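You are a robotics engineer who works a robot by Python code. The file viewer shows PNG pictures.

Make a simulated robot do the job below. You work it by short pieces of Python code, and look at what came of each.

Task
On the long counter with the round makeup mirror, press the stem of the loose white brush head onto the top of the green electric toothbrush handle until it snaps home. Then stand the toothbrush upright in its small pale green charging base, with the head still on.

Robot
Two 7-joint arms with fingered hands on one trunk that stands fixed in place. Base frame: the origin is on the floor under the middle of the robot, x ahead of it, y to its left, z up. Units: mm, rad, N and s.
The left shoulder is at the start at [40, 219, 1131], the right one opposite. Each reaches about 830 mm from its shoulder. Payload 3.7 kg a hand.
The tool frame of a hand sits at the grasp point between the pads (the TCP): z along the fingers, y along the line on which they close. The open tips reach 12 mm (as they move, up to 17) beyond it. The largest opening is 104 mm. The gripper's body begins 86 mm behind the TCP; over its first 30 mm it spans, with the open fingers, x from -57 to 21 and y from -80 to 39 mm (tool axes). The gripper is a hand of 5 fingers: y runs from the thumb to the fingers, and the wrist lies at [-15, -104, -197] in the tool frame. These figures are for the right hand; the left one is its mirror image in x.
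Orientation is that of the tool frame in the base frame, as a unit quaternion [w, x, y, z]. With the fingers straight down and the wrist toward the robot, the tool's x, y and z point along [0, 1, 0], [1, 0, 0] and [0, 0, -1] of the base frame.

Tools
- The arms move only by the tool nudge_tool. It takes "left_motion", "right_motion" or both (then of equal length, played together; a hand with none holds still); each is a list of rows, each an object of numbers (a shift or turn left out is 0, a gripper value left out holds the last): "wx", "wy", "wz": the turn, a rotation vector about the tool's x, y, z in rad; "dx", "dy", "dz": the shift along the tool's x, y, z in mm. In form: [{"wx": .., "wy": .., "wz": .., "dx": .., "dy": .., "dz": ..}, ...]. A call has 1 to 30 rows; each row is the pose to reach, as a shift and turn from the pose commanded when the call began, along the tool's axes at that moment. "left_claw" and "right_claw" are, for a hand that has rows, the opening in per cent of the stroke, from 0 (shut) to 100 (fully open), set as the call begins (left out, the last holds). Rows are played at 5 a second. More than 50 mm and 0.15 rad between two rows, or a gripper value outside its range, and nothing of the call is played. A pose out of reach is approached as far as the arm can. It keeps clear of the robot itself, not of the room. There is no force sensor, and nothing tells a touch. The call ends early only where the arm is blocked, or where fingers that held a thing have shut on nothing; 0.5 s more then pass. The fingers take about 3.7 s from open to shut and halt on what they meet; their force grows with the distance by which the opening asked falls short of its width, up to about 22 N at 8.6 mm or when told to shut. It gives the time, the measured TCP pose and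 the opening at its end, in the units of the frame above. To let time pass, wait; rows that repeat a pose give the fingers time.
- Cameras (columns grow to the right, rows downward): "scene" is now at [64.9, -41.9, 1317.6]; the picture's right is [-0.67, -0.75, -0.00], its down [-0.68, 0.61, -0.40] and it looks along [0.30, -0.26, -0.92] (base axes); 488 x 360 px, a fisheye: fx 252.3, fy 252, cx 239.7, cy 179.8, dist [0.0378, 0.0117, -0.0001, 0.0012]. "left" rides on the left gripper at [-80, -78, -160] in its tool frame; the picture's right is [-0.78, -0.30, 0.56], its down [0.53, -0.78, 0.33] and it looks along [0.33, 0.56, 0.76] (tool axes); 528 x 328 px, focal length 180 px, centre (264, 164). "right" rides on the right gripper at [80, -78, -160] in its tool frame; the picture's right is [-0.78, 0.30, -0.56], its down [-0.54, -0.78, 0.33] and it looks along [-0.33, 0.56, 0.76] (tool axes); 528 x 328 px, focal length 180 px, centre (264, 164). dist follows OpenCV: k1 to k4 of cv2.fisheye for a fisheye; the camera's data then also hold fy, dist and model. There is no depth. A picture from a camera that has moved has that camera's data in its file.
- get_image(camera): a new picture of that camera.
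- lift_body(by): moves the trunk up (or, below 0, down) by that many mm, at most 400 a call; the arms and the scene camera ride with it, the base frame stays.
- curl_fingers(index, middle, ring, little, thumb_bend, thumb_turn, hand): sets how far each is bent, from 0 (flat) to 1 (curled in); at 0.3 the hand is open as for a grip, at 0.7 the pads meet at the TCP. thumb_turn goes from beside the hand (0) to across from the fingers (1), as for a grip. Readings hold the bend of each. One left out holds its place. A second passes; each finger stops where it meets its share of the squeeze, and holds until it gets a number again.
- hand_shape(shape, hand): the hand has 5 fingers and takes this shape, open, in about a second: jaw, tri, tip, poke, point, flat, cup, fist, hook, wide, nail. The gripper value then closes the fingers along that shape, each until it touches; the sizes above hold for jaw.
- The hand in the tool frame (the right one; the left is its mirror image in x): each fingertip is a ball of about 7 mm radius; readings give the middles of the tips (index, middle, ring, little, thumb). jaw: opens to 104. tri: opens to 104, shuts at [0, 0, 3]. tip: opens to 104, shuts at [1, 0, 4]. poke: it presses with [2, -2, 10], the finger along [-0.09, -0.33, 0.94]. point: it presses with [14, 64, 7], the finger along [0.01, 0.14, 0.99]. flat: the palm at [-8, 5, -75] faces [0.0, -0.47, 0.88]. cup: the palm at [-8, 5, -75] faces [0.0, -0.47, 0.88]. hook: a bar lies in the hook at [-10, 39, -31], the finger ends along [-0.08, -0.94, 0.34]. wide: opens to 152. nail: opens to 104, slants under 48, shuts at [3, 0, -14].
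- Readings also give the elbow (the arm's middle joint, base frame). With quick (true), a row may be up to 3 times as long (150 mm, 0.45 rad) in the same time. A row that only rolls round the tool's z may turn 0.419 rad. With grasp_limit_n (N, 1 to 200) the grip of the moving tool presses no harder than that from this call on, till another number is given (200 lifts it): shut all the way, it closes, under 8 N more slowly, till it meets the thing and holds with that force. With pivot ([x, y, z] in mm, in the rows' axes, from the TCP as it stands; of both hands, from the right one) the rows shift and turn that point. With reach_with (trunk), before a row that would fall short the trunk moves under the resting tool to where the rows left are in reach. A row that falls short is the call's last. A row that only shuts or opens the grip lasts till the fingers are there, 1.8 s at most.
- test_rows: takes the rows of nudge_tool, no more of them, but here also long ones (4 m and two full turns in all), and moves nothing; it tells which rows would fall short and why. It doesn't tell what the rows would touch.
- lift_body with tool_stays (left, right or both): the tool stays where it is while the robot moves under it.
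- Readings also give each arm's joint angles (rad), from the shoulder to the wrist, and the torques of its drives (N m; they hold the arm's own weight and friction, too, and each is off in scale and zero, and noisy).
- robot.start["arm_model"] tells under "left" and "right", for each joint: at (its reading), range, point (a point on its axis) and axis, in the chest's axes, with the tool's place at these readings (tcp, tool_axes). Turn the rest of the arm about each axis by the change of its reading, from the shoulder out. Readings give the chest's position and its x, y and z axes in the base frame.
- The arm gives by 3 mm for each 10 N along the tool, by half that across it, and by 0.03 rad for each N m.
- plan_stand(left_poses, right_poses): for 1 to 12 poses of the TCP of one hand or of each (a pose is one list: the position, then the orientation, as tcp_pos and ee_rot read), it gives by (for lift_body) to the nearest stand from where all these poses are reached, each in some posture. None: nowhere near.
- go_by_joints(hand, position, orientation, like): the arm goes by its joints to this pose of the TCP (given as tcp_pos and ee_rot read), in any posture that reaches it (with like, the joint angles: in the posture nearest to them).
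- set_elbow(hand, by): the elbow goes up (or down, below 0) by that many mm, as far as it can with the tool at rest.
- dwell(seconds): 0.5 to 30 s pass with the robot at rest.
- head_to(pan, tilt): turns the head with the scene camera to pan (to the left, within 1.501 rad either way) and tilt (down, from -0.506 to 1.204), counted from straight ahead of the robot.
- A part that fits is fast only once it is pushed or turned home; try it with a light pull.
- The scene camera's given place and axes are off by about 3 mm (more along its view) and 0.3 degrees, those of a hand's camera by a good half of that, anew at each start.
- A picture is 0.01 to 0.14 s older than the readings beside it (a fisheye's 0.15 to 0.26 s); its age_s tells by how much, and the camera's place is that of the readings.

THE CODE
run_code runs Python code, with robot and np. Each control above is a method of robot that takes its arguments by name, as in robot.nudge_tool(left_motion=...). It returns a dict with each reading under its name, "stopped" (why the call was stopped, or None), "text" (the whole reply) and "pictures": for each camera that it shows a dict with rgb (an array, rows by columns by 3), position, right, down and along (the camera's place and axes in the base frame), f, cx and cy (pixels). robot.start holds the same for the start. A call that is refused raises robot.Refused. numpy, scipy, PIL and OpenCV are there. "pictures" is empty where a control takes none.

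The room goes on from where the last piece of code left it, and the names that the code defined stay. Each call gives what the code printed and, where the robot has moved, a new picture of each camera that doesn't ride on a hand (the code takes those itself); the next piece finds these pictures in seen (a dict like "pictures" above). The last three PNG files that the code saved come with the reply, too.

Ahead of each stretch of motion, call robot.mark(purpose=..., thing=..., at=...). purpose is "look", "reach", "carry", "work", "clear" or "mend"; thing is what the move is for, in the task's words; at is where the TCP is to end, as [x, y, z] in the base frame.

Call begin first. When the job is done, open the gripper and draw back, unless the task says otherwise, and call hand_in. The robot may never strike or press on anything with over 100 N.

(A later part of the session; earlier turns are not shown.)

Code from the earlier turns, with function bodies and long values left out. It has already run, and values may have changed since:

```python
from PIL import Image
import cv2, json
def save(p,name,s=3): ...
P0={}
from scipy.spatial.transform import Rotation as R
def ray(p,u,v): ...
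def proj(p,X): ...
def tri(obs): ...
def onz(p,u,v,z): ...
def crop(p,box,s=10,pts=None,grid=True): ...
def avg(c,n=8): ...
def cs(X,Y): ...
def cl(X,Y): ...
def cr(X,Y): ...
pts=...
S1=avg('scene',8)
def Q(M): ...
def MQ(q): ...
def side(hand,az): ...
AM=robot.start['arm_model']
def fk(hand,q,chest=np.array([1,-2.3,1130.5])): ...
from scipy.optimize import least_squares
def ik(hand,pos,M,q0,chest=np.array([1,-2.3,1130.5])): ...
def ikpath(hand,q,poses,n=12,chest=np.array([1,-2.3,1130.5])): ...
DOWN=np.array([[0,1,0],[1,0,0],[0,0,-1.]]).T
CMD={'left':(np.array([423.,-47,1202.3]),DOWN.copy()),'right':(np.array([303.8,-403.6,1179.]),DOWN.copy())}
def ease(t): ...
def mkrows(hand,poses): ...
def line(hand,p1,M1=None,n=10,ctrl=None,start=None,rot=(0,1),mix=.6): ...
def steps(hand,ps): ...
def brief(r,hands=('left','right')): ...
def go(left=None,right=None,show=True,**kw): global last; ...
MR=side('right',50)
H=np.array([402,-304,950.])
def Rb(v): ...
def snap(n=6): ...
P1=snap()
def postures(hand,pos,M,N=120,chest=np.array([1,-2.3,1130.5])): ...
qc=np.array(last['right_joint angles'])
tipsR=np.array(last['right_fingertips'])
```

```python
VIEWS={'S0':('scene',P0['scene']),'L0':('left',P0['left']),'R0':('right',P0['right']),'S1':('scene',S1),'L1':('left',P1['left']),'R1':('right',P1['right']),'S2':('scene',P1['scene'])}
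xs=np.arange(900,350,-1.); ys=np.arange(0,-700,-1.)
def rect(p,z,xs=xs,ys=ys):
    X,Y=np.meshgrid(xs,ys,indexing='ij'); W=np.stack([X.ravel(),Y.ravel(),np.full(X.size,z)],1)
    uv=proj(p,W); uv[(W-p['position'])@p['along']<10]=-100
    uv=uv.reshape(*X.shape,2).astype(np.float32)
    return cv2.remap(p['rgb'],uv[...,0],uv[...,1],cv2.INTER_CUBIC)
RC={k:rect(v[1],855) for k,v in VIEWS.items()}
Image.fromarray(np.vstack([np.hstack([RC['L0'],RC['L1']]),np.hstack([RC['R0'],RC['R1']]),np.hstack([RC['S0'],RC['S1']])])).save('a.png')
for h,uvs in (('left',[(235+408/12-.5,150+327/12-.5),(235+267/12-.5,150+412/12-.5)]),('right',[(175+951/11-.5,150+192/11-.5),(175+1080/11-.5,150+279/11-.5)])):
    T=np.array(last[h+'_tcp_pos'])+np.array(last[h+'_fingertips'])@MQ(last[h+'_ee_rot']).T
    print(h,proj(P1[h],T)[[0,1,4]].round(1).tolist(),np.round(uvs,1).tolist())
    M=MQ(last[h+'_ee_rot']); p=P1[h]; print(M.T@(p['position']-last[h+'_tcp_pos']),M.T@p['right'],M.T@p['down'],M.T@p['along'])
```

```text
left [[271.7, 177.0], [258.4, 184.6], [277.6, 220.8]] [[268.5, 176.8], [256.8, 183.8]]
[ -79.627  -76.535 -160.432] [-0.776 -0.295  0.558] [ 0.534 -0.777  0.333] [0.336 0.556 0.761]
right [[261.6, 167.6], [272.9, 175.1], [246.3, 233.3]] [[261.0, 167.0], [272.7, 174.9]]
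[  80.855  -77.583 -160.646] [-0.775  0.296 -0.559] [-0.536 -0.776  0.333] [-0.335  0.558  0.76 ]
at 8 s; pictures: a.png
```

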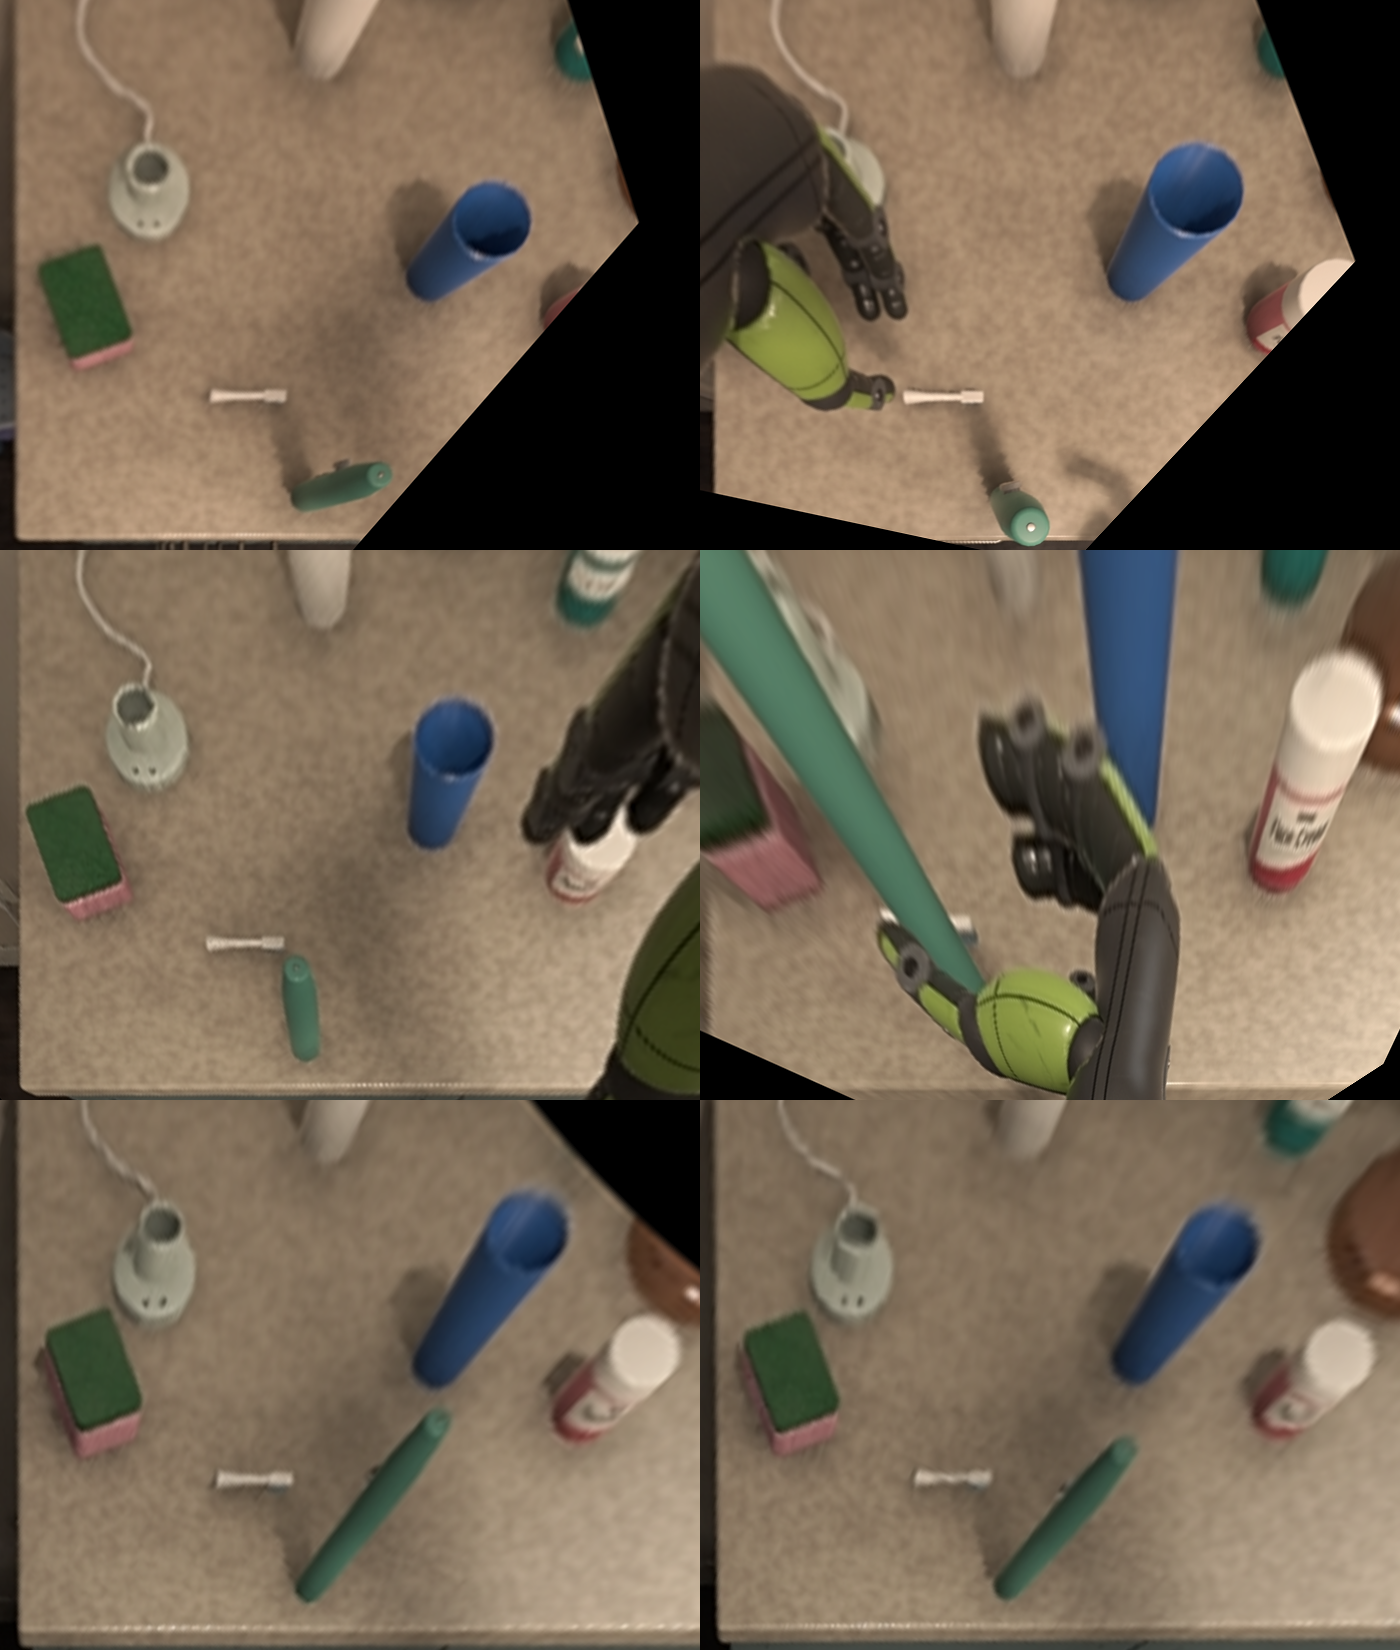

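```python
from scipy import ndimage as ndi
def prep(img):
    f=img.astype(np.float32)+1; g=np.log(f.mean(2))
    b=ndi.gaussian_filter(f,(1,1,0)); rg=b[...,0]/b[...,1]; bg=b[...,2]/b[...,1]
    bp=ndi.gaussian_filter(g,1.8)-ndi.gaussian_filter(g,6)
    ok=(rg>1.05)&(rg<1.36)&(bg>.66)&(bg<.9)&(b.mean(2)>70)&(np.abs(bp)<.075)
    ok[:,:28]=False; ok[-22:]=False
    return bp.astype(np.float32),ndi.binary_erosion(ok,iterations=7)
def texmatch(pa,pb,z=855,W=22,Sr=16,thr=.62,step=30):
    A,ma=prep(rect(pa,z));B,mb=prep(rect(pb,z));out=[]
    for i in range(W+Sr,A.shape[0]-W-Sr,step):
        for j in range(W+Sr,A.shape[1]-W-Sr,step):
            if ma[i-W:i+W,j-W:j+W].mean()<.97 or mb[i-W:i+W,j-W:j+W].mean()<.97: continue
            c=cv2.matchTemplate(B[i-W-Sr:i+W+Sr,j-W-Sr:j+W+Sr],A[i-W:i+W,j-W:j+W],cv2.TM_CCOEFF_NORMED)
            a,b=np.unravel_index(c.argmax(),c.shape)
            if c[a,b]<thr or min(a,b)==0 or max(a,b)==2*Sr: continue
            da=.5*(c[a-1,b]-c[a+1,b])/(c[a-1,b]-2*c[a,b]+c[a+1,b]); db=.5*(c[a,b-1]-c[a,b+1])/(c[a,b-1]-2*c[a,b]+c[a,b+1])
            out.append((proj(pa,[xs[i],ys[j],z]),proj(pb,[xs[i]-(a+da-Sr),ys[j]-(b+db-Sr),z])))
    return np.array(out)
TM={}
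for a,b in [('L0','L1'),('R0','L1'),('L0','R0'),('R0','R1'),('L1','R1'),('S0','L1'),('S1','L1'),('S2','L1'),('S0','R0'),('S1','R0'),('S2','R1'),('S1','S2')]:
    TM[a,b]=texmatch(VIEWS[a][1],VIEWS[b][1]); print(a,b,len(TM[a,b]))
def rays(p,uv):
    uv=np.atleast_2d(np.array(uv,float))
    if p.get('model')=='fisheye':
        K=np.array([[p['f'],0,p['cx']],[0,p['fy'],p['cy']],[0,0,1.]]); xy=cv2.fisheye.undistortPoints(np.ascontiguousarray(uv[None]),K,np.array(p['dist']))[0]
    else: xy=(uv-[p['cx'],p['cy']])/p['f']
    return xy[:,:1]*p['right']+xy[:,1:]*p['down']+p['along']
def corr(p,e):
    q=dict(p); C=np.stack([p['right'],p['down'],p['along']],1); C=R.from_matrix(C).as_matrix()
    q['position']=p['position']+C@e[:3]; C=C@R.from_rotvec(e[3:6]).as_matrix()
    q['right'],q['down'],q['along']=C.T
    if 'model' not in p: q['cx']=p['cx']-.5; q['cy']=p['cy']-.5
    return q
def cp(box,s,X,Y): return (box[0]+X/s-.5,box[1]+Y/s-.5)
PT={k:dict(zip(['S0','L0','R0'],v)) for k,v in pts.items() if k!='corner'}
PT['pin']['L1']=cp((375,235),12,808,628); PT['pin'].pop('S0')
PT['htop'].update(L1=cp((375,235),12,793,617),R1=cp((175,150),11,198,402),S1=cp((160,135),10,1287,528))
PT['stem'].update(L1=cp((235,150),12,666,843),S1=cp((160,135),10,702,811))
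PT['tip'].update(L1=cp((235,150),12,1207,577))
PT['headstart'].update(L1=cp((235,150),12,1048,655))
PT['basehole']['S1']=cp((160,135),10,238,367);PT['dot1']['S1']=cp((160,135),10,257,502);PT['dot2']['S1']=cp((160,135),10,306,489)
FT=[]
def tipsW(r,h): return np.array(r[h+'_tcp_pos'])+np.array(r[h+'_fingertips'])@MQ(r[h+'_ee_rot']).T
T=tipsW(P1['r'],'left'); FT+=[('L1',T[0],(268.5,176.8)),('L1',T[1],(256.8,183.8))]
T=tipsW(P1['r'],'right'); FT+=[('R1',T[0],(261,167)),('R1',T[1],(272.7,174.9))]
def BA(verbose=True):
    global MOUNT,CV,ZC,XP
    vs=list(VIEWS); cams=['scene','left','right']; pk=list(PT)
    X0=[tri([(VIEWS[v][1],*uv) for v,uv in PT[k].items()])[0] for k in pk]
    sc=np.array([1,1,1,.002,.002,.002])
    def un(x):
        m={c:x[6*i:6*i+6]*sc for i,c in enumerate(cams)}; e={v:x[18+6*i:24+6*i]*sc for i,v in enumerate(vs)}; n=18+6*len(vs)
        return m,e,{v:corr(VIEWS[v][1],m[VIEWS[v][0]]+e[v]) for v in vs},x[n],x[n+1:].reshape(-1,3)
    def f(x,rep=False):
        m,e,cv,z,X=un(x); res=[]
        for c in cams: k=1 if c=='scene' else .6; res.append(m[c]/(k*np.array([2.5,2.5,4,.004,.004,.004])))
        for v in vs: res.append(e[v]/np.array([.5,.5,.5,.0018,.0018,.0018]))
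        for (a,b),mm in TM.items():
            if len(mm)==0: continue
            d=rays(cv[a],mm[:,0]); W=cv[a]['position']+d*((z-cv[a]['position'][2])/d[:,2:]); rr=(proj(cv[b],W)-mm[:,1]).ravel(); res.append(rr/.4)
            if rep: print(a,b,len(mm),np.median(abs(rr)).round(2),end='; ')
        for k,Xk in zip(pk,X):
            rr=[proj(cv[v],Xk)-uv for v,uv in PT[k].items()]; res.append(np.ravel(rr)/.5)
            if rep: print('\n',k,Xk.round(1),np.abs(rr).max(1).round(1),end='')
        for v,W,uv in FT:
            res.append((proj(cv[v],W)-uv)/.9)
            if rep: print('\ntip',v,(proj(cv[v],W)-uv).round(1),end='')
        return np.concatenate(res)
    s=least_squares(f,np.r_[np.zeros(18+6*len(vs)),855,np.ravel(X0)],loss='soft_l1',f_scale=2)
    MOUNT,e,CV,ZC,X=un(s.x); XP=dict(zip(pk,X)); f(s.x,verbose)
    cov=np.linalg.inv(s.jac.T@s.jac); n=18+6*len(vs)
    print('\nZ',ZC,'+-',cov[n,n]**.5); 
    for c in cams: print(c,MOUNT[c][:3],np.degrees(MOUNT[c][3:]))
    if verbose:
        for v in vs: print(v,e[v][:3],np.degrees(e[v][3:]))
BA()
```

```text
L0 L1 100
R0 L1 100
L0 R0 121
R0 R1 31
L1 R1 17
S0 L1 75
S1 L1 18
S2 L1 18
S0 R0 115
S1 R0 75
S2 R1 29
S1 S2 56
L0 L1 100 0.04; R0 L1 100 0.04; L0 R0 121 0.02; R0 R1 31 0.05; L1 R1 17 0.05; S0 L1 75 0.05; S1 L1 18 0.08; S2 L1 18 0.13; S0 R0 115 0.03; S1 R0 75 0.04; S2 R1 29 0.1; S1 S2 56 0.03; 
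 htop [ 399.7 -305.5 1010.2] [0.5 0.2 0.3 0.2 0.5 0.5]
 pin [ 399.5 -305.6 1010.9] [0.2 0.2 0.1]
 stem [ 496.1 -211.   872. ] [0.2 0.2 0.3 0.3 0.2]
 tip [ 497.7 -284.4  870.2] [0.1 0.2 0.1 0.1]
 headstart [ 498.3 -263.6  869.2] [0.2 0.3 0.2 0.3]
 basehole [ 694.9 -151.2  899. ] [0.1 0.2 0.1 0.2]
 dot1 [ 660.8 -142.7  874.3] [0.2 0.1 0.1 0.1]
 dot2 [ 661.3 -158.6  873.8] [0.1 0.1 0.1 0.1]
tip L1 [ 1.8 -0.3]
tip L1 [0.3 0.3]
tip R1 [0.1 0.1]
tip R1 [-0.3 -0.2]
Z 861.2241948803947 +- 0.7377000552061685
scene [ 2.479  1.304 -1.172] [-0.373  0.327 -0.036]
left [ 0.542  0.182 -1.366] [ 0.072  0.117 -0.074]
right [0.738 0.328 0.39 ] [ 0.049 -0.203  0.072]
S0 [ 0.064 -0.168 -0.275] [ 0.059 -0.011 -0.   ]
L0 [-0.062 -0.051 -0.05 ] [ 0.009  0.104 -0.038]
R0 [-0.026  0.089  0.04 ] [-0.005 -0.097  0.017]
S1 [ 0.15   0.17  -0.067] [-0.14   0.052  0.002]
L1 [ 0.122  0.071 -0.007] [ 0.03  -0.033 -0.002]
R1 [ 0.106 -0.052 -0.023] [ 0.032 -0.004  0.022]
S2 [-0.124  0.048  0.331] [ 0.     0.015 -0.009]
at 8 s; pictures: none, as the robot has not moved
```

```python
H=np.array([399.7,-305.5,952.])
robot.mark(purpose="reach",thing="green toothbrush handle",at=H.tolist())
pp=H-MR[:,2]*62+[0,0,18]
qt,e=ik('right',pp,MR,np.array([1.3,1.87,-2.2,2.2,1.44,.78,1.24])); print(qt,e)
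r=robot.go_by_joints(hand='right',position=pp.tolist(),orientation=[float(x) for x in Q(MR)],like=qt.tolist()); last=r
CMD['right']=(pp,MR); brief(r)
for asm in ([395,-375,952],[410,-378,952]):
  print(robot.test_rows(right_motion=mkrows('right',[(H,MR),(asm,MR),([500,-300,1010],side('right',55)),([695,-151,1010],side('right',60)),([695,-151,960],side('right',60))]))['text'])
```

```text
[ 1.303  1.924 -2.134  2.242  1.444  0.712  1.276] 0.00036964820567014024
t 10.8 stopped None chest [1.9, -3.3, 1130.3]
left [502.1, -220.7, 974.0] dpos [0.1 3.5 1.8] drot [-0.001  0.001 -0.001] gap 33.5 
  bend [0.57, 0.57, 0.95, 0.96, 0.57, 1.0] tips [[-10.1, 22.8, 4.5], [9.0, 23.6, 4.0], [24.7, -6.3, -55.8], [36.3, -7.7, -61.0], [0.9, -24.6, 3.6]] 
  q [1.698, -0.298, -1.604, 1.131, 1.075, -1.375, 1.536] tau [19.21, 1.11, 3.67, -1.51, -1.02, 0.3, -0.01] elbow [335.2, 106.2, 1169.2]
right [360.2, -353.6, 969.6] dpos [ 0.4 -0.6 -0.4] drot [ 0.002 -0.001 -0.004] gap 60.1 
  bend [0.47, 0.47, 0.95, 0.96, 0.47, 1.0] tips [[9.2, 37.5, 4.8], [-8.1, 37.1, 4.0], [-24.6, -6.8, -55.2], [-35.4, -8.2, -60.8], [0.2, -37.9, 2.9]] 
  q [1.246, 1.915, -2.093, 2.257, 1.478, 0.731, 1.246] tau [1.36, 4.51, 4.65, 1.85, -0.22, 0.92, 0.0] elbow [-46.5, -525.0, 1149.5]
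right hand would fall short: row 4, 5 (row 4: the arm would meet the other arm; short by 26.0 mm and 0.017 rad; the last pose is in reach with the trunk moved by 50.0 mm; with reach_with the robot looks for a place from which the rows are in reach)
right fingertips at the last pose, as now bent (base frame): [[729.0, -166.0, 969.0], [729.0, -166.0, 951.0], [661.0, -195.0, 935.0], [658.0, -200.0, 924.0], [664.0, -129.0, 960.0]]
right hand would fall short: row 4, 5 (row 4: the arm would meet the other arm; short by 26.0 mm and 0.017 rad; the last pose is in reach with the trunk moved by 50.0 mm; with reach_with the robot looks for a place from which the rows are in reach)
right fingertips at the last pose, as now bent (base frame): [[729.0, -166.0, 969.0], [729.0, -166.0, 951.0], [661.0, -195.0, 935.0], [658.0, -200.0, 924.0], [664.0, -129.0, 960.0]]
at 11 s; pictures: scene
```

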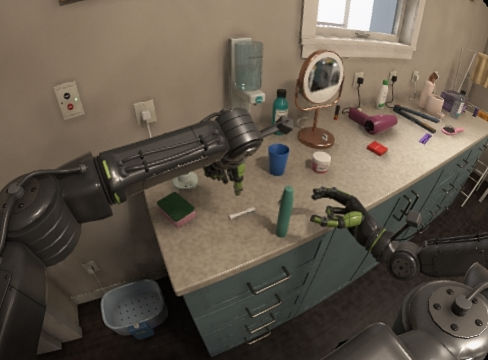

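```python
P2=snap()
G=H-MR[:,2]*2.5
r=go(right=line('right',G,MR,n=7,ctrl=[G-MR[:,2]*35]))
P3=snap()
def addviews(P,tag,links):
    for c,k in (('left','L'),('right','R'),('scene','S')):
        if any(k+tag in l for l in links): VIEWS[k+tag]=(c,P[c])
    for a,b in links: TM[a,b]=texmatch(corr(VIEWS[a][1],MOUNT[VIEWS[a][0]]),corr(VIEWS[b][1],MOUNT[VIEWS[b][0]]),z=ZC,Sr=8)
def C(P,c): return corr(P[c],MOUNT[c])
T=tipsW(r,'right')
ax=[[399.7,-305.5,z] for z in range(861,1012,10)]
crop(C(P3,'left'),(350,180,528,328),7,proj(C(P3,'left'),np.vstack([T[[0,1,4]],ax]))).save('a.png')
crop(C(P3,'right'),(180,130,330,260),8,proj(C(P3,'right'),np.vstack([T[[0,1,4]],ax]))).save('b.png')
```

```text
t 12.8 stopped None chest [2.1, -3.3, 1130.4]
right [399.0, -307.7, 952.5] dpos [ 0.9 -0.3  0.5] drot [-0.001  0.001 -0.005] gap 60.1 
  bend [0.47, 0.47, 0.95, 0.96, 0.47, 1.0] tips [[9.2, 37.5, 4.8], [-8.1, 37.1, 4.0], [-24.6, -6.8, -55.2], [-35.4, -8.2, -60.8], [0.2, -37.9, 2.9]] 
  q [1.272, 1.681, -2.142, 2.262, 1.759, 0.833, 0.956] tau [2.59, 4.39, 4.74, 2.67, -0.37, 0.71, 0.0] elbow [20.5, -537.7, 1127.6]
at 13 s; pictures: scene, a.png, b.png
```

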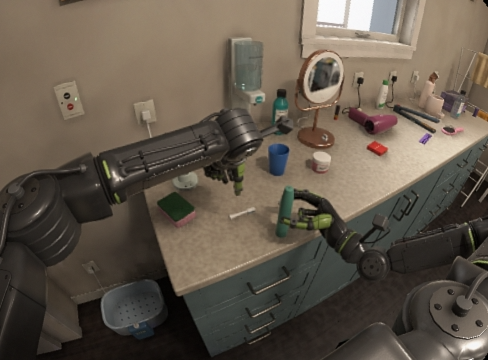

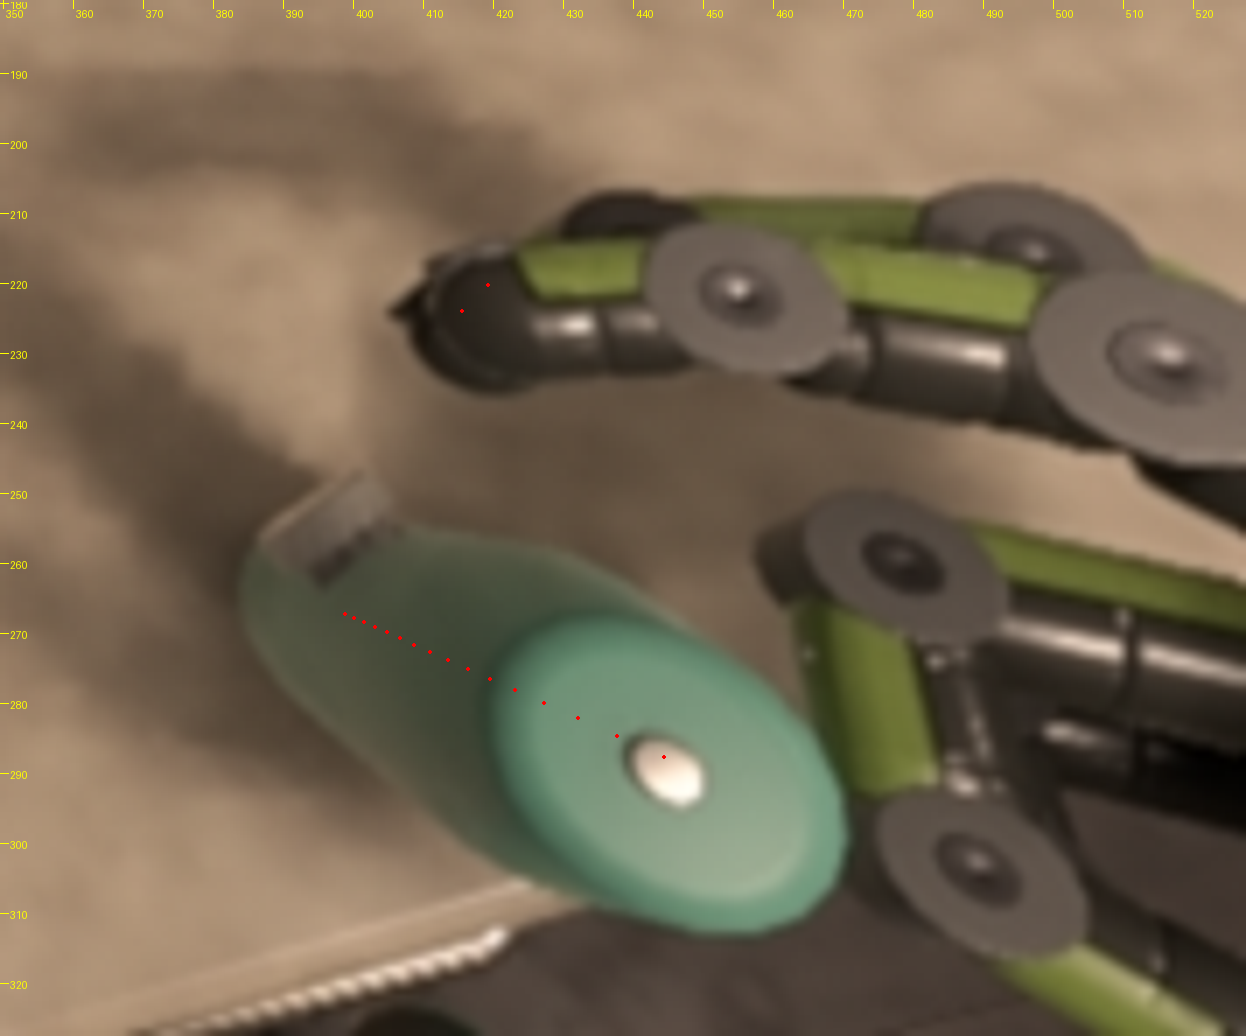

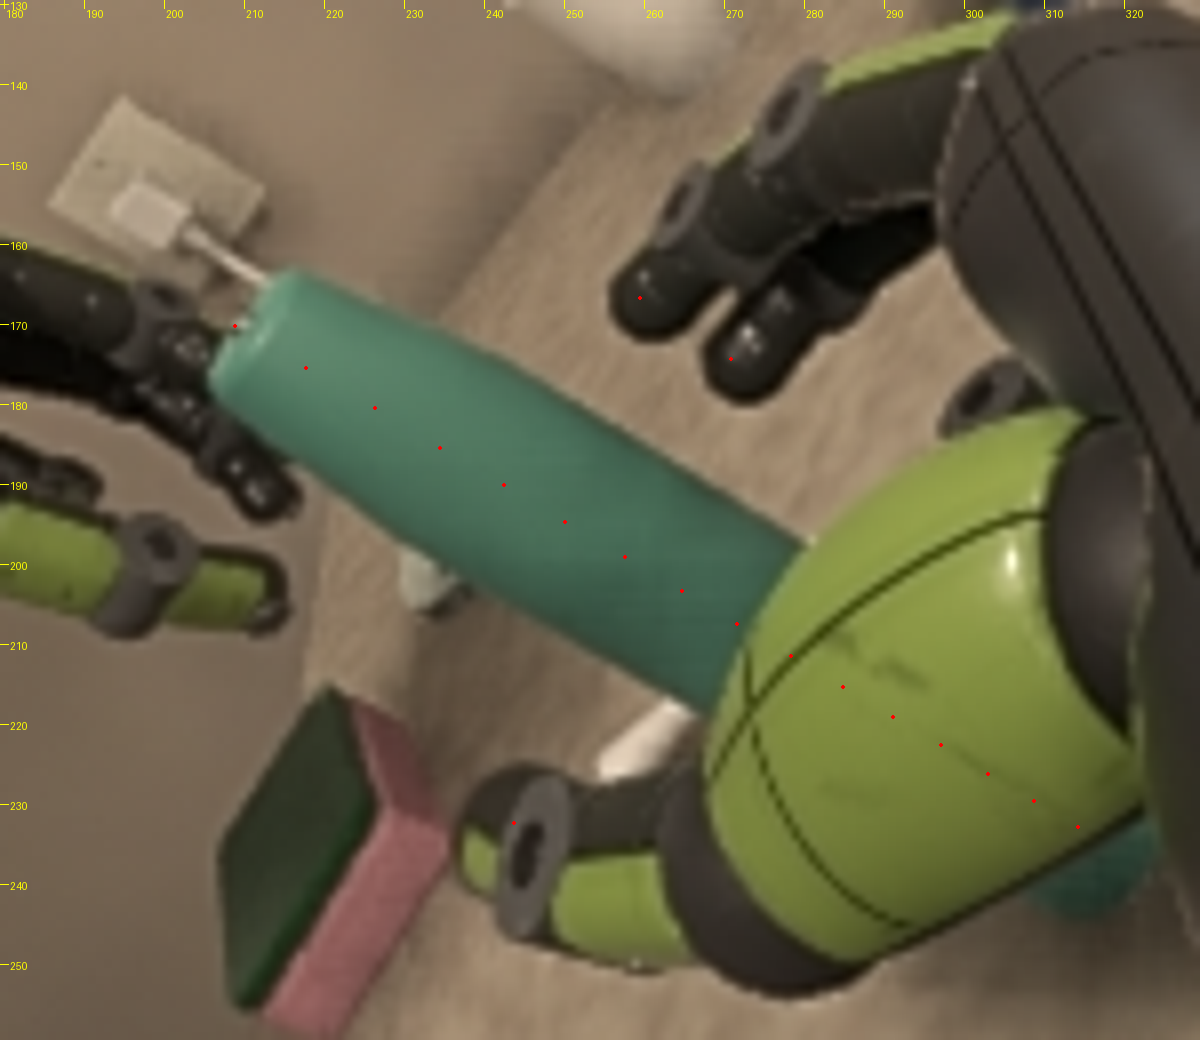

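```python
r=go(right=[CMD['right']],right_claw=0)
P4=snap()
T=tipsW(r,'right')
crop(C(P4,'left'),(350,180,528,328),7,proj(C(P4,'left'),np.vstack([T[[0,1,4]],ax]))).save('a.png')
crop(C(P4,'right'),(180,130,330,260),8,proj(C(P4,'right'),np.vstack([T[[0,1,4]],ax]))).save('b.png')
```

```text
t 14.9 stopped None chest [2.2, -3.3, 1130.3]
right [398.9, -307.9, 952.3] dpos [ 0.8 -0.5  0.3] drot [ 0.001  0.002 -0.004] gap 19.5 
  bend [0.63, 0.62, 0.98, 0.99, 0.6, 1.0] tips [[8.4, 17.5, 4.3], [-7.8, 18.0, 4.3], [-25.2, -7.0, -60.0], [-36.1, -7.0, -65.4], [0.4, -20.9, 3.0]] 
  q [1.272, 1.682, -2.142, 2.262, 1.759, 0.831, 0.956] tau [2.71, 3.72, 5.01, 2.87, -0.34, 0.83, -0.06] elbow [20.5, -537.7, 1127.6]
at 15 s; pictures: scene, a.png, b.png
```

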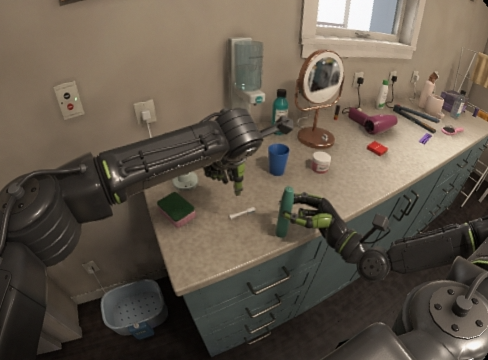

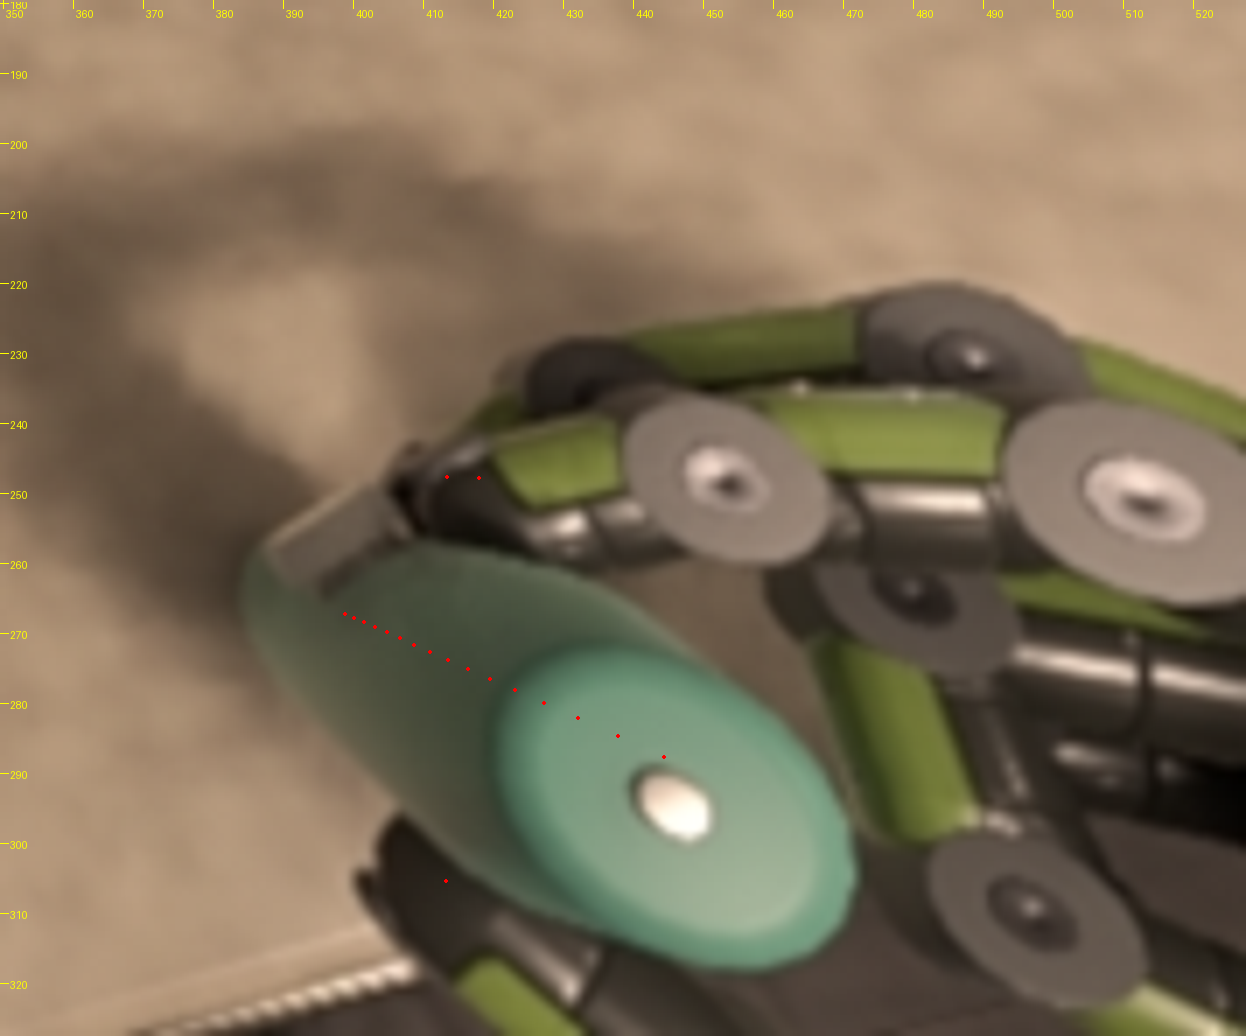

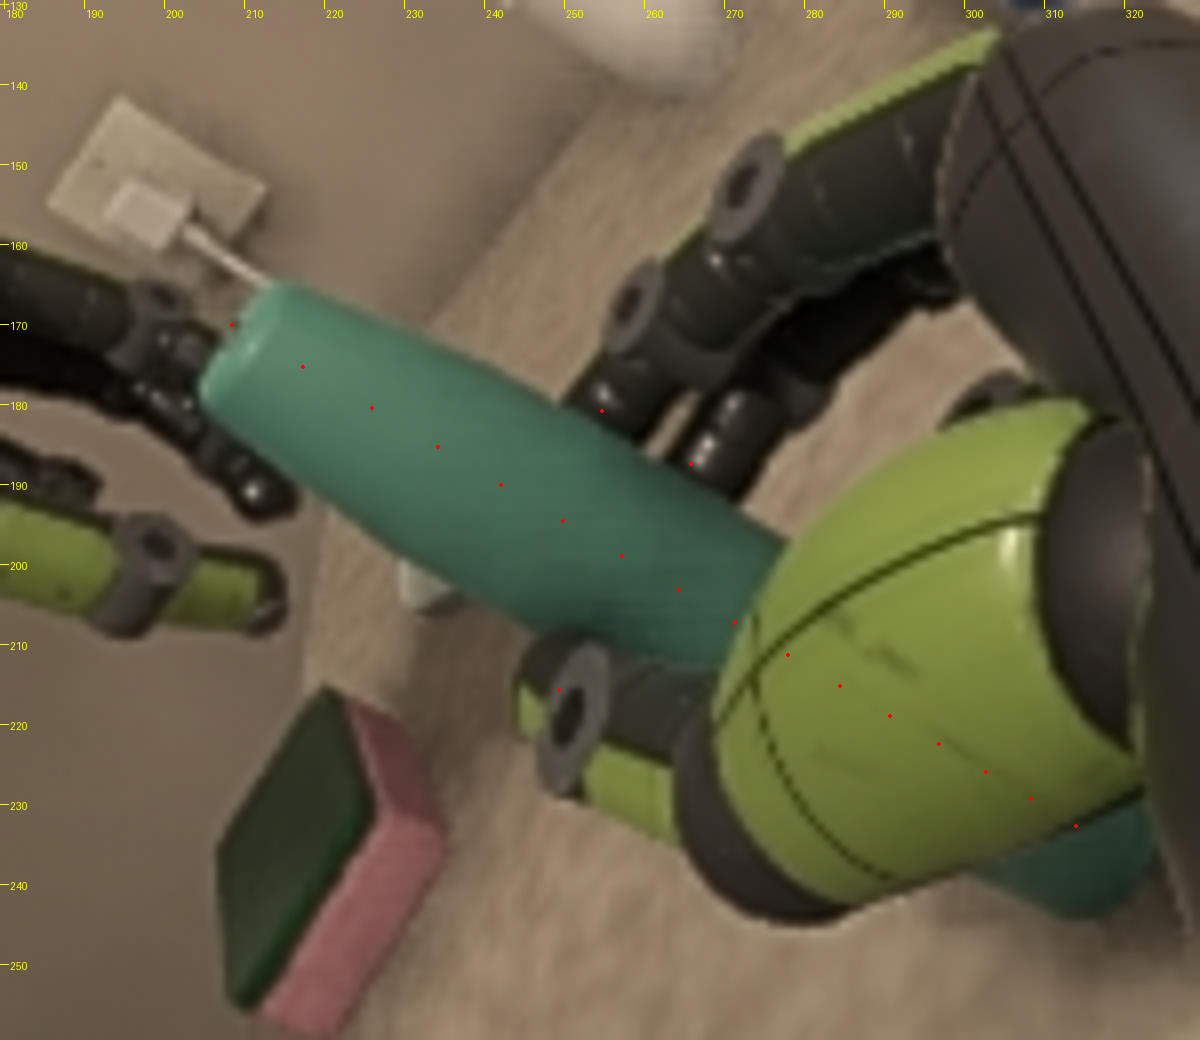

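```python
MR2=MR@R.from_rotvec([0,0,.015]).as_matrix()
A=np.array([399,-365,952.])
ML=Rb([0,0,1.0])@Rb([-5.5,0,0])@DOWN
GL=np.array([497.5,-236,872.5])
pr=line('right',A,MR2,n=10,ctrl=[G+[0,0,16],A+[0,0,16]])
pl=line('left',GL+[0,2,24],ML,n=10)
print(robot.test_rows(left_motion=mkrows('left',pl+[(GL,ML)]),right_motion=mkrows('right',pr+[pr[-1]]))['text'])
robot.mark(purpose="reach",thing="white brush head",at=GL.tolist())
r=go(left=pl,right=pr,left_claw=22)
P5=snap()
T=tipsW(r,'left')
crop(C(P5,'left'),(215,130,345,240),10,proj(C(P5,'left'),np.vstack([T[[0,1,4]],XP['stem'],XP['tip'],XP['headstart']]))).save('a.png')
crop(C(P5,'right'),(150,110,330,260),8,proj(C(P5,'right'),np.vstack([T[[0,1,4]],XP['stem'],XP['tip'],XP['headstart']]))).save('b.png')
save(P5['left'],'c.png',2)
```

```text
every row is in reach
left fingertips at the last pose, as now bent (base frame): [[521.0, -243.0, 870.0], [521.0, -225.0, 868.0], [490.0, -204.0, 927.0], [489.0, -193.0, 931.0], [473.0, -235.0, 870.0]]
right fingertips at the last pose, as now bent (base frame): [[415.0, -373.0, 961.0], [415.0, -373.0, 944.0], [355.0, -406.0, 927.0], [351.0, -411.0, 916.0], [386.0, -350.0, 952.0]]
t 17.5 stopped None chest [1.8, -4.3, 1129.2]
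left [498.0, -231.8, 897.2] dpos [0.5 2.2 0.7] drot [-0.002  0.005 -0.001] gap 22.7 
  bend [0.62, 0.61, 0.95, 0.96, 0.61, 1.0] tips [[-7.9, 17.8, 4.4], [9.9, 17.5, 5.3], [25.4, -7.3, -55.0], [35.9, -8.4, -62.7], [0.1, -19.1, 3.5]] 
  q [1.496, -0.356, -1.607, 1.063, 0.878, -1.377, 1.552] tau [19.4, -0.25, 3.21, -0.16, -1.05, 0.26, 0.02] elbow [328.6, 90.4, 1108.8]
right [399.3, -365.6, 951.8] dpos [ 0.3 -0.6 -0.2] drot [ 0.005 -0.002 -0.002] gap 18.8 
  bend [0.63, 0.63, 1.0, 1.0, 0.6, 1.0] tips [[8.7, 15.9, 4.4], [-7.8, 18.2, 3.9], [-25.1, -5.4, -65.5], [-35.8, -5.5, -69.8], [0.4, -20.9, 3.0]] 
  q [1.299, 1.784, -2.105, 2.128, 1.534, 0.726, 1.274] tau [2.2, 3.92, 5.76, 2.1, -0.15, 1.07, -0.04] elbow [-10.9, -531.7, 1135.2]
at 17 s; pictures: scene, a.png, b.png, c.png
```

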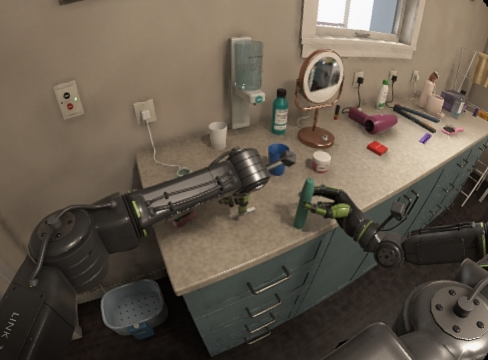

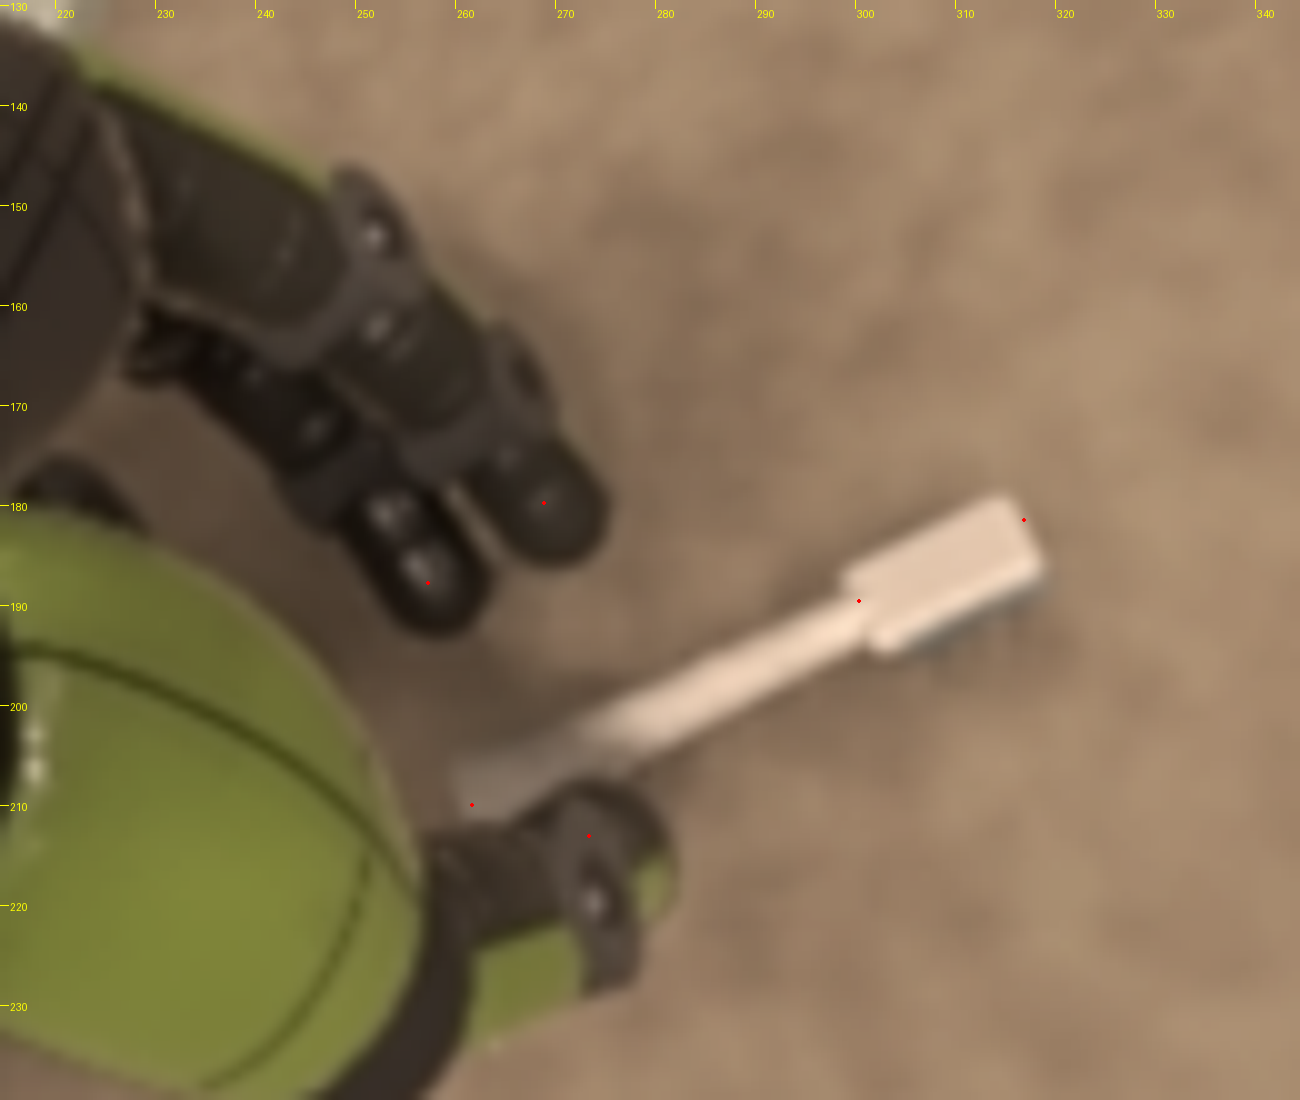

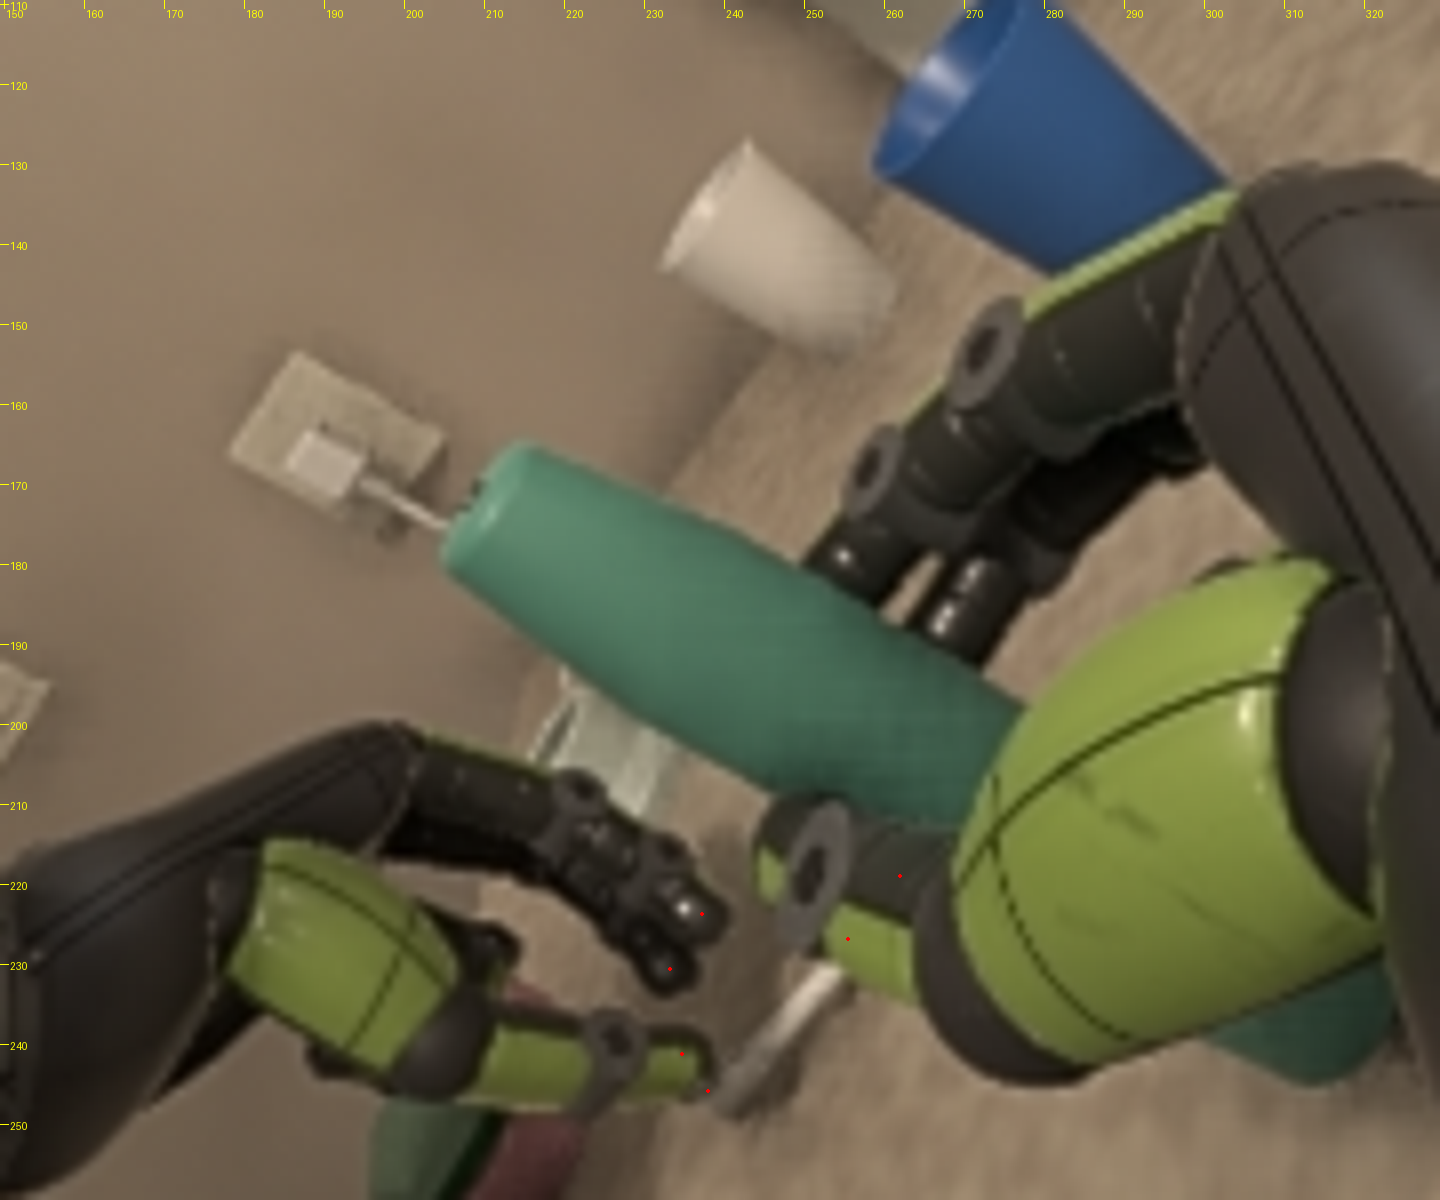

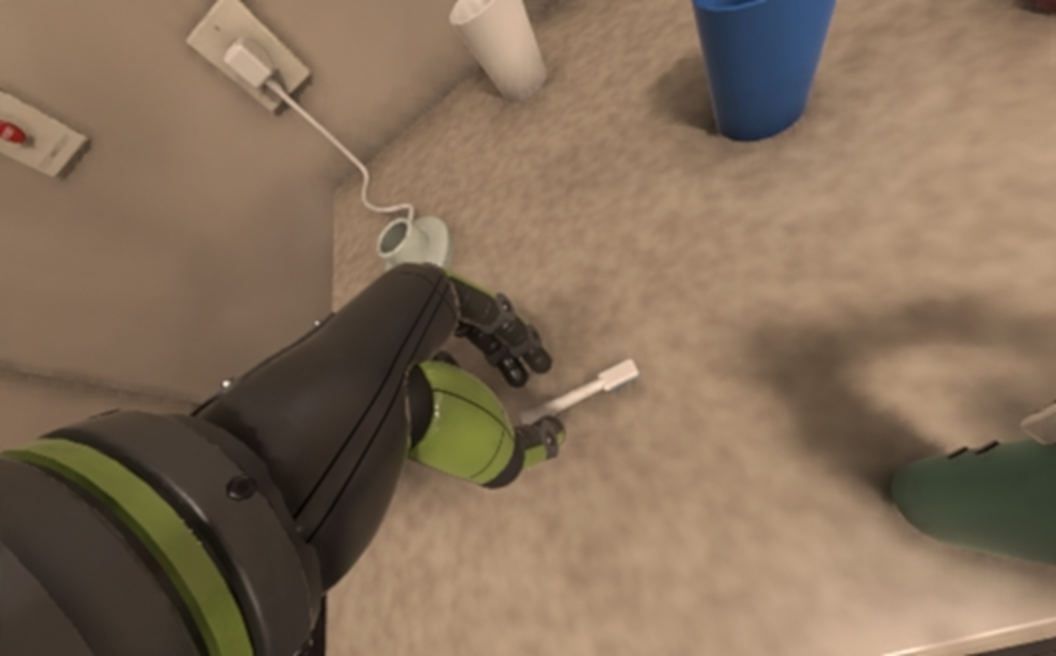

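```python
addviews(P5,'5',[('L1','L5'),('R0','L5'),('R0','R5'),('R1','R5')])
addviews(P3,'3',[('R0','R3'),('R1','R3'),('L1','R3'),('L1','L3')])
PT['tip']['L5']=cp((215,130),10,1028,530); PT['headstart']['L5']=cp((215,130),10,858,614)
PT['pin']['L3']=cp((350,180),7,669,771); PT['pin']['R3']=cp((180,130),8,240,325)
T=tipsW(P5['r'],'left'); FT+=[('L5',T[0],cp((215,130),10,550,511)),('L5',T[1],cp((215,130),10,436,581)),('R5',T[0],cp((150,110),8,699,915)),('R5',T[1],cp((150,110),8,668,968))]
T=tipsW(P3['r'],'right'); FT+=[('R3',T[0],(261,167)),('R3',T[1],(272.7,174.9))]
BA()
```

```text
L0 L1 100 0.04; R0 L1 100 0.04; L0 R0 121 0.03; R0 R1 31 0.04; L1 R1 17 0.05; S0 L1 75 0.05; S1 L1 18 0.08; S2 L1 18 0.14; S0 R0 115 0.03; S1 R0 75 0.04; S2 R1 29 0.11; S1 S2 56 0.03; L1 L5 70 0.04; R0 L5 72 0.05; R0 R5 25 0.06; R1 R5 38 0.05; R0 R3 35 0.06; R1 R3 35 0.06; L1 R3 14 0.04; L1 L3 101 0.03; 
 htop [ 399.5 -305.2 1010.1] [0.5 0.2 0.3 0.1 0.6 0.5]
 pin [ 399.2 -305.3 1011.2] [0.3 0.1 0.2 0.1 0.2]
 stem [ 495.8 -210.8  872. ] [0.2 0.2 0.3 0.3 0.2]
 tip [ 497.4 -284.3  869.9] [0.2 0.1 0.1 0.1 0.1]
 headstart [ 497.6 -263.2  869.6] [0.1 0.4 0.3 0.1 0.2]
 basehole [ 694.6 -151.1  898.9] [0.1 0.2 0.1 0.2]
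 dot1 [ 660.5 -142.5  874.3] [0.2 0.1 0.1 0.1]
 dot2 [ 661.  -158.5  873.7] [0.1 0.1 0.1 0.1]
tip L1 [ 1.8 -0.6]
tip L1 [ 0.3 -0. ]
tip R1 [ 0.1 -0.1]
tip R1 [-0.2 -0.4]
tip L5 [-0.4 -0.3]
tip L5 [-0.5  0.8]
tip R5 [0.6 0.7]
tip R5 [0.5 1. ]
tip R3 [-0.4 -0.7]
tip R3 [-0.7 -1.1]
Z 861.2132431005156 +- 0.5460156334308501
scene [ 2.343  1.496 -1.043] [-0.382  0.333 -0.021]
left [ 0.314 -0.087 -1.499] [ 0.056  0.123 -0.068]
right [0.213 0.291 0.667] [ 0.042 -0.223  0.098]
S0 [ 0.025 -0.184 -0.265] [ 0.059 -0.011  0.004]
L0 [0.083 0.109 0.121] [0.001 0.106 0.002]
R0 [ 0.128  0.197 -0.167] [-0.008 -0.086  0.009]
S1 [ 0.154  0.179 -0.096] [-0.14   0.053  0.002]
L1 [0.32  0.664 0.174] [ 0.041 -0.035  0.018]
R1 [ 0.546  0.125 -0.186] [0.006 0.024 0.017]
S2 [-0.092  0.062  0.356] [ 0.     0.014 -0.01 ]
L5 [-0.099 -0.602 -0.11 ] [-0.036  0.017  0.032]
R5 [-0.149 -0.848 -0.083] [ 0.102  0.032 -0.04 ]
L3 [-0.263 -0.158 -0.251] [ 0.026 -0.013 -0.098]
R3 [-0.483  0.389  0.517] [-0.07  -0.079  0.068]
at 17 s; pictures: none, as the robot has not moved
```

```python
GL=np.array([497.,-237.5,873.5])
pl=line('left',GL,ML,n=5)
print(robot.test_rows(left_motion=mkrows('left',pl))['text'])
r=go(left=pl)
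P6=snap()
T=tipsW(r,'left'); print(T)
crop(C(P6,'left'),(215,130,345,240),10,proj(C(P6,'left'),np.vstack([T[[0,1,4]],XP['stem'],XP['tip'],XP['headstart']]))).save('a.png')
crop(C(P6,'right'),(190,190,290,270),12,proj(C(P6,'right'),np.vstack([T[[0,1,4]],XP['stem'],XP['tip'],XP['headstart']]))).save('b.png')
```

```text
every row is in reach
left fingertips at the last pose, as now bent (base frame): [[515.0, -244.0, 871.0], [515.0, -227.0, 870.0], [489.0, -206.0, 927.0], [488.0, -194.0, 933.0], [478.0, -236.0, 871.0]]
t 19.1 stopped None chest [1.7, -4.4, 1129.2]
left [497.0, -235.4, 873.8] dpos [0.  2.1 0.3] drot [-0.002  0.005 -0.001] gap 22.7 
  bend [0.62, 0.61, 0.95, 0.96, 0.61, 1.0] tips [[-7.9, 17.8, 4.4], [9.9, 17.5, 5.3], [25.4, -7.3, -55.0], [35.9, -8.4, -62.7], [0.1, -19.1, 3.5]] 
  q [1.45, -0.372, -1.635, 1.031, 0.845, -1.346, 1.562] tau [19.36, -1.5, 3.31, 0.21, -1.07, 0.26, -0.04] elbow [327.7, 83.4, 1095.0]
[[ 514.918 -243.392  870.101]
 [ 514.309 -225.772  867.472]
 [ 489.453 -204.883  926.099]
 [ 488.199 -193.702  932.745]
 [ 477.889 -235.962  870.404]]
at 19 s; pictures: scene, a.png, b.png
```

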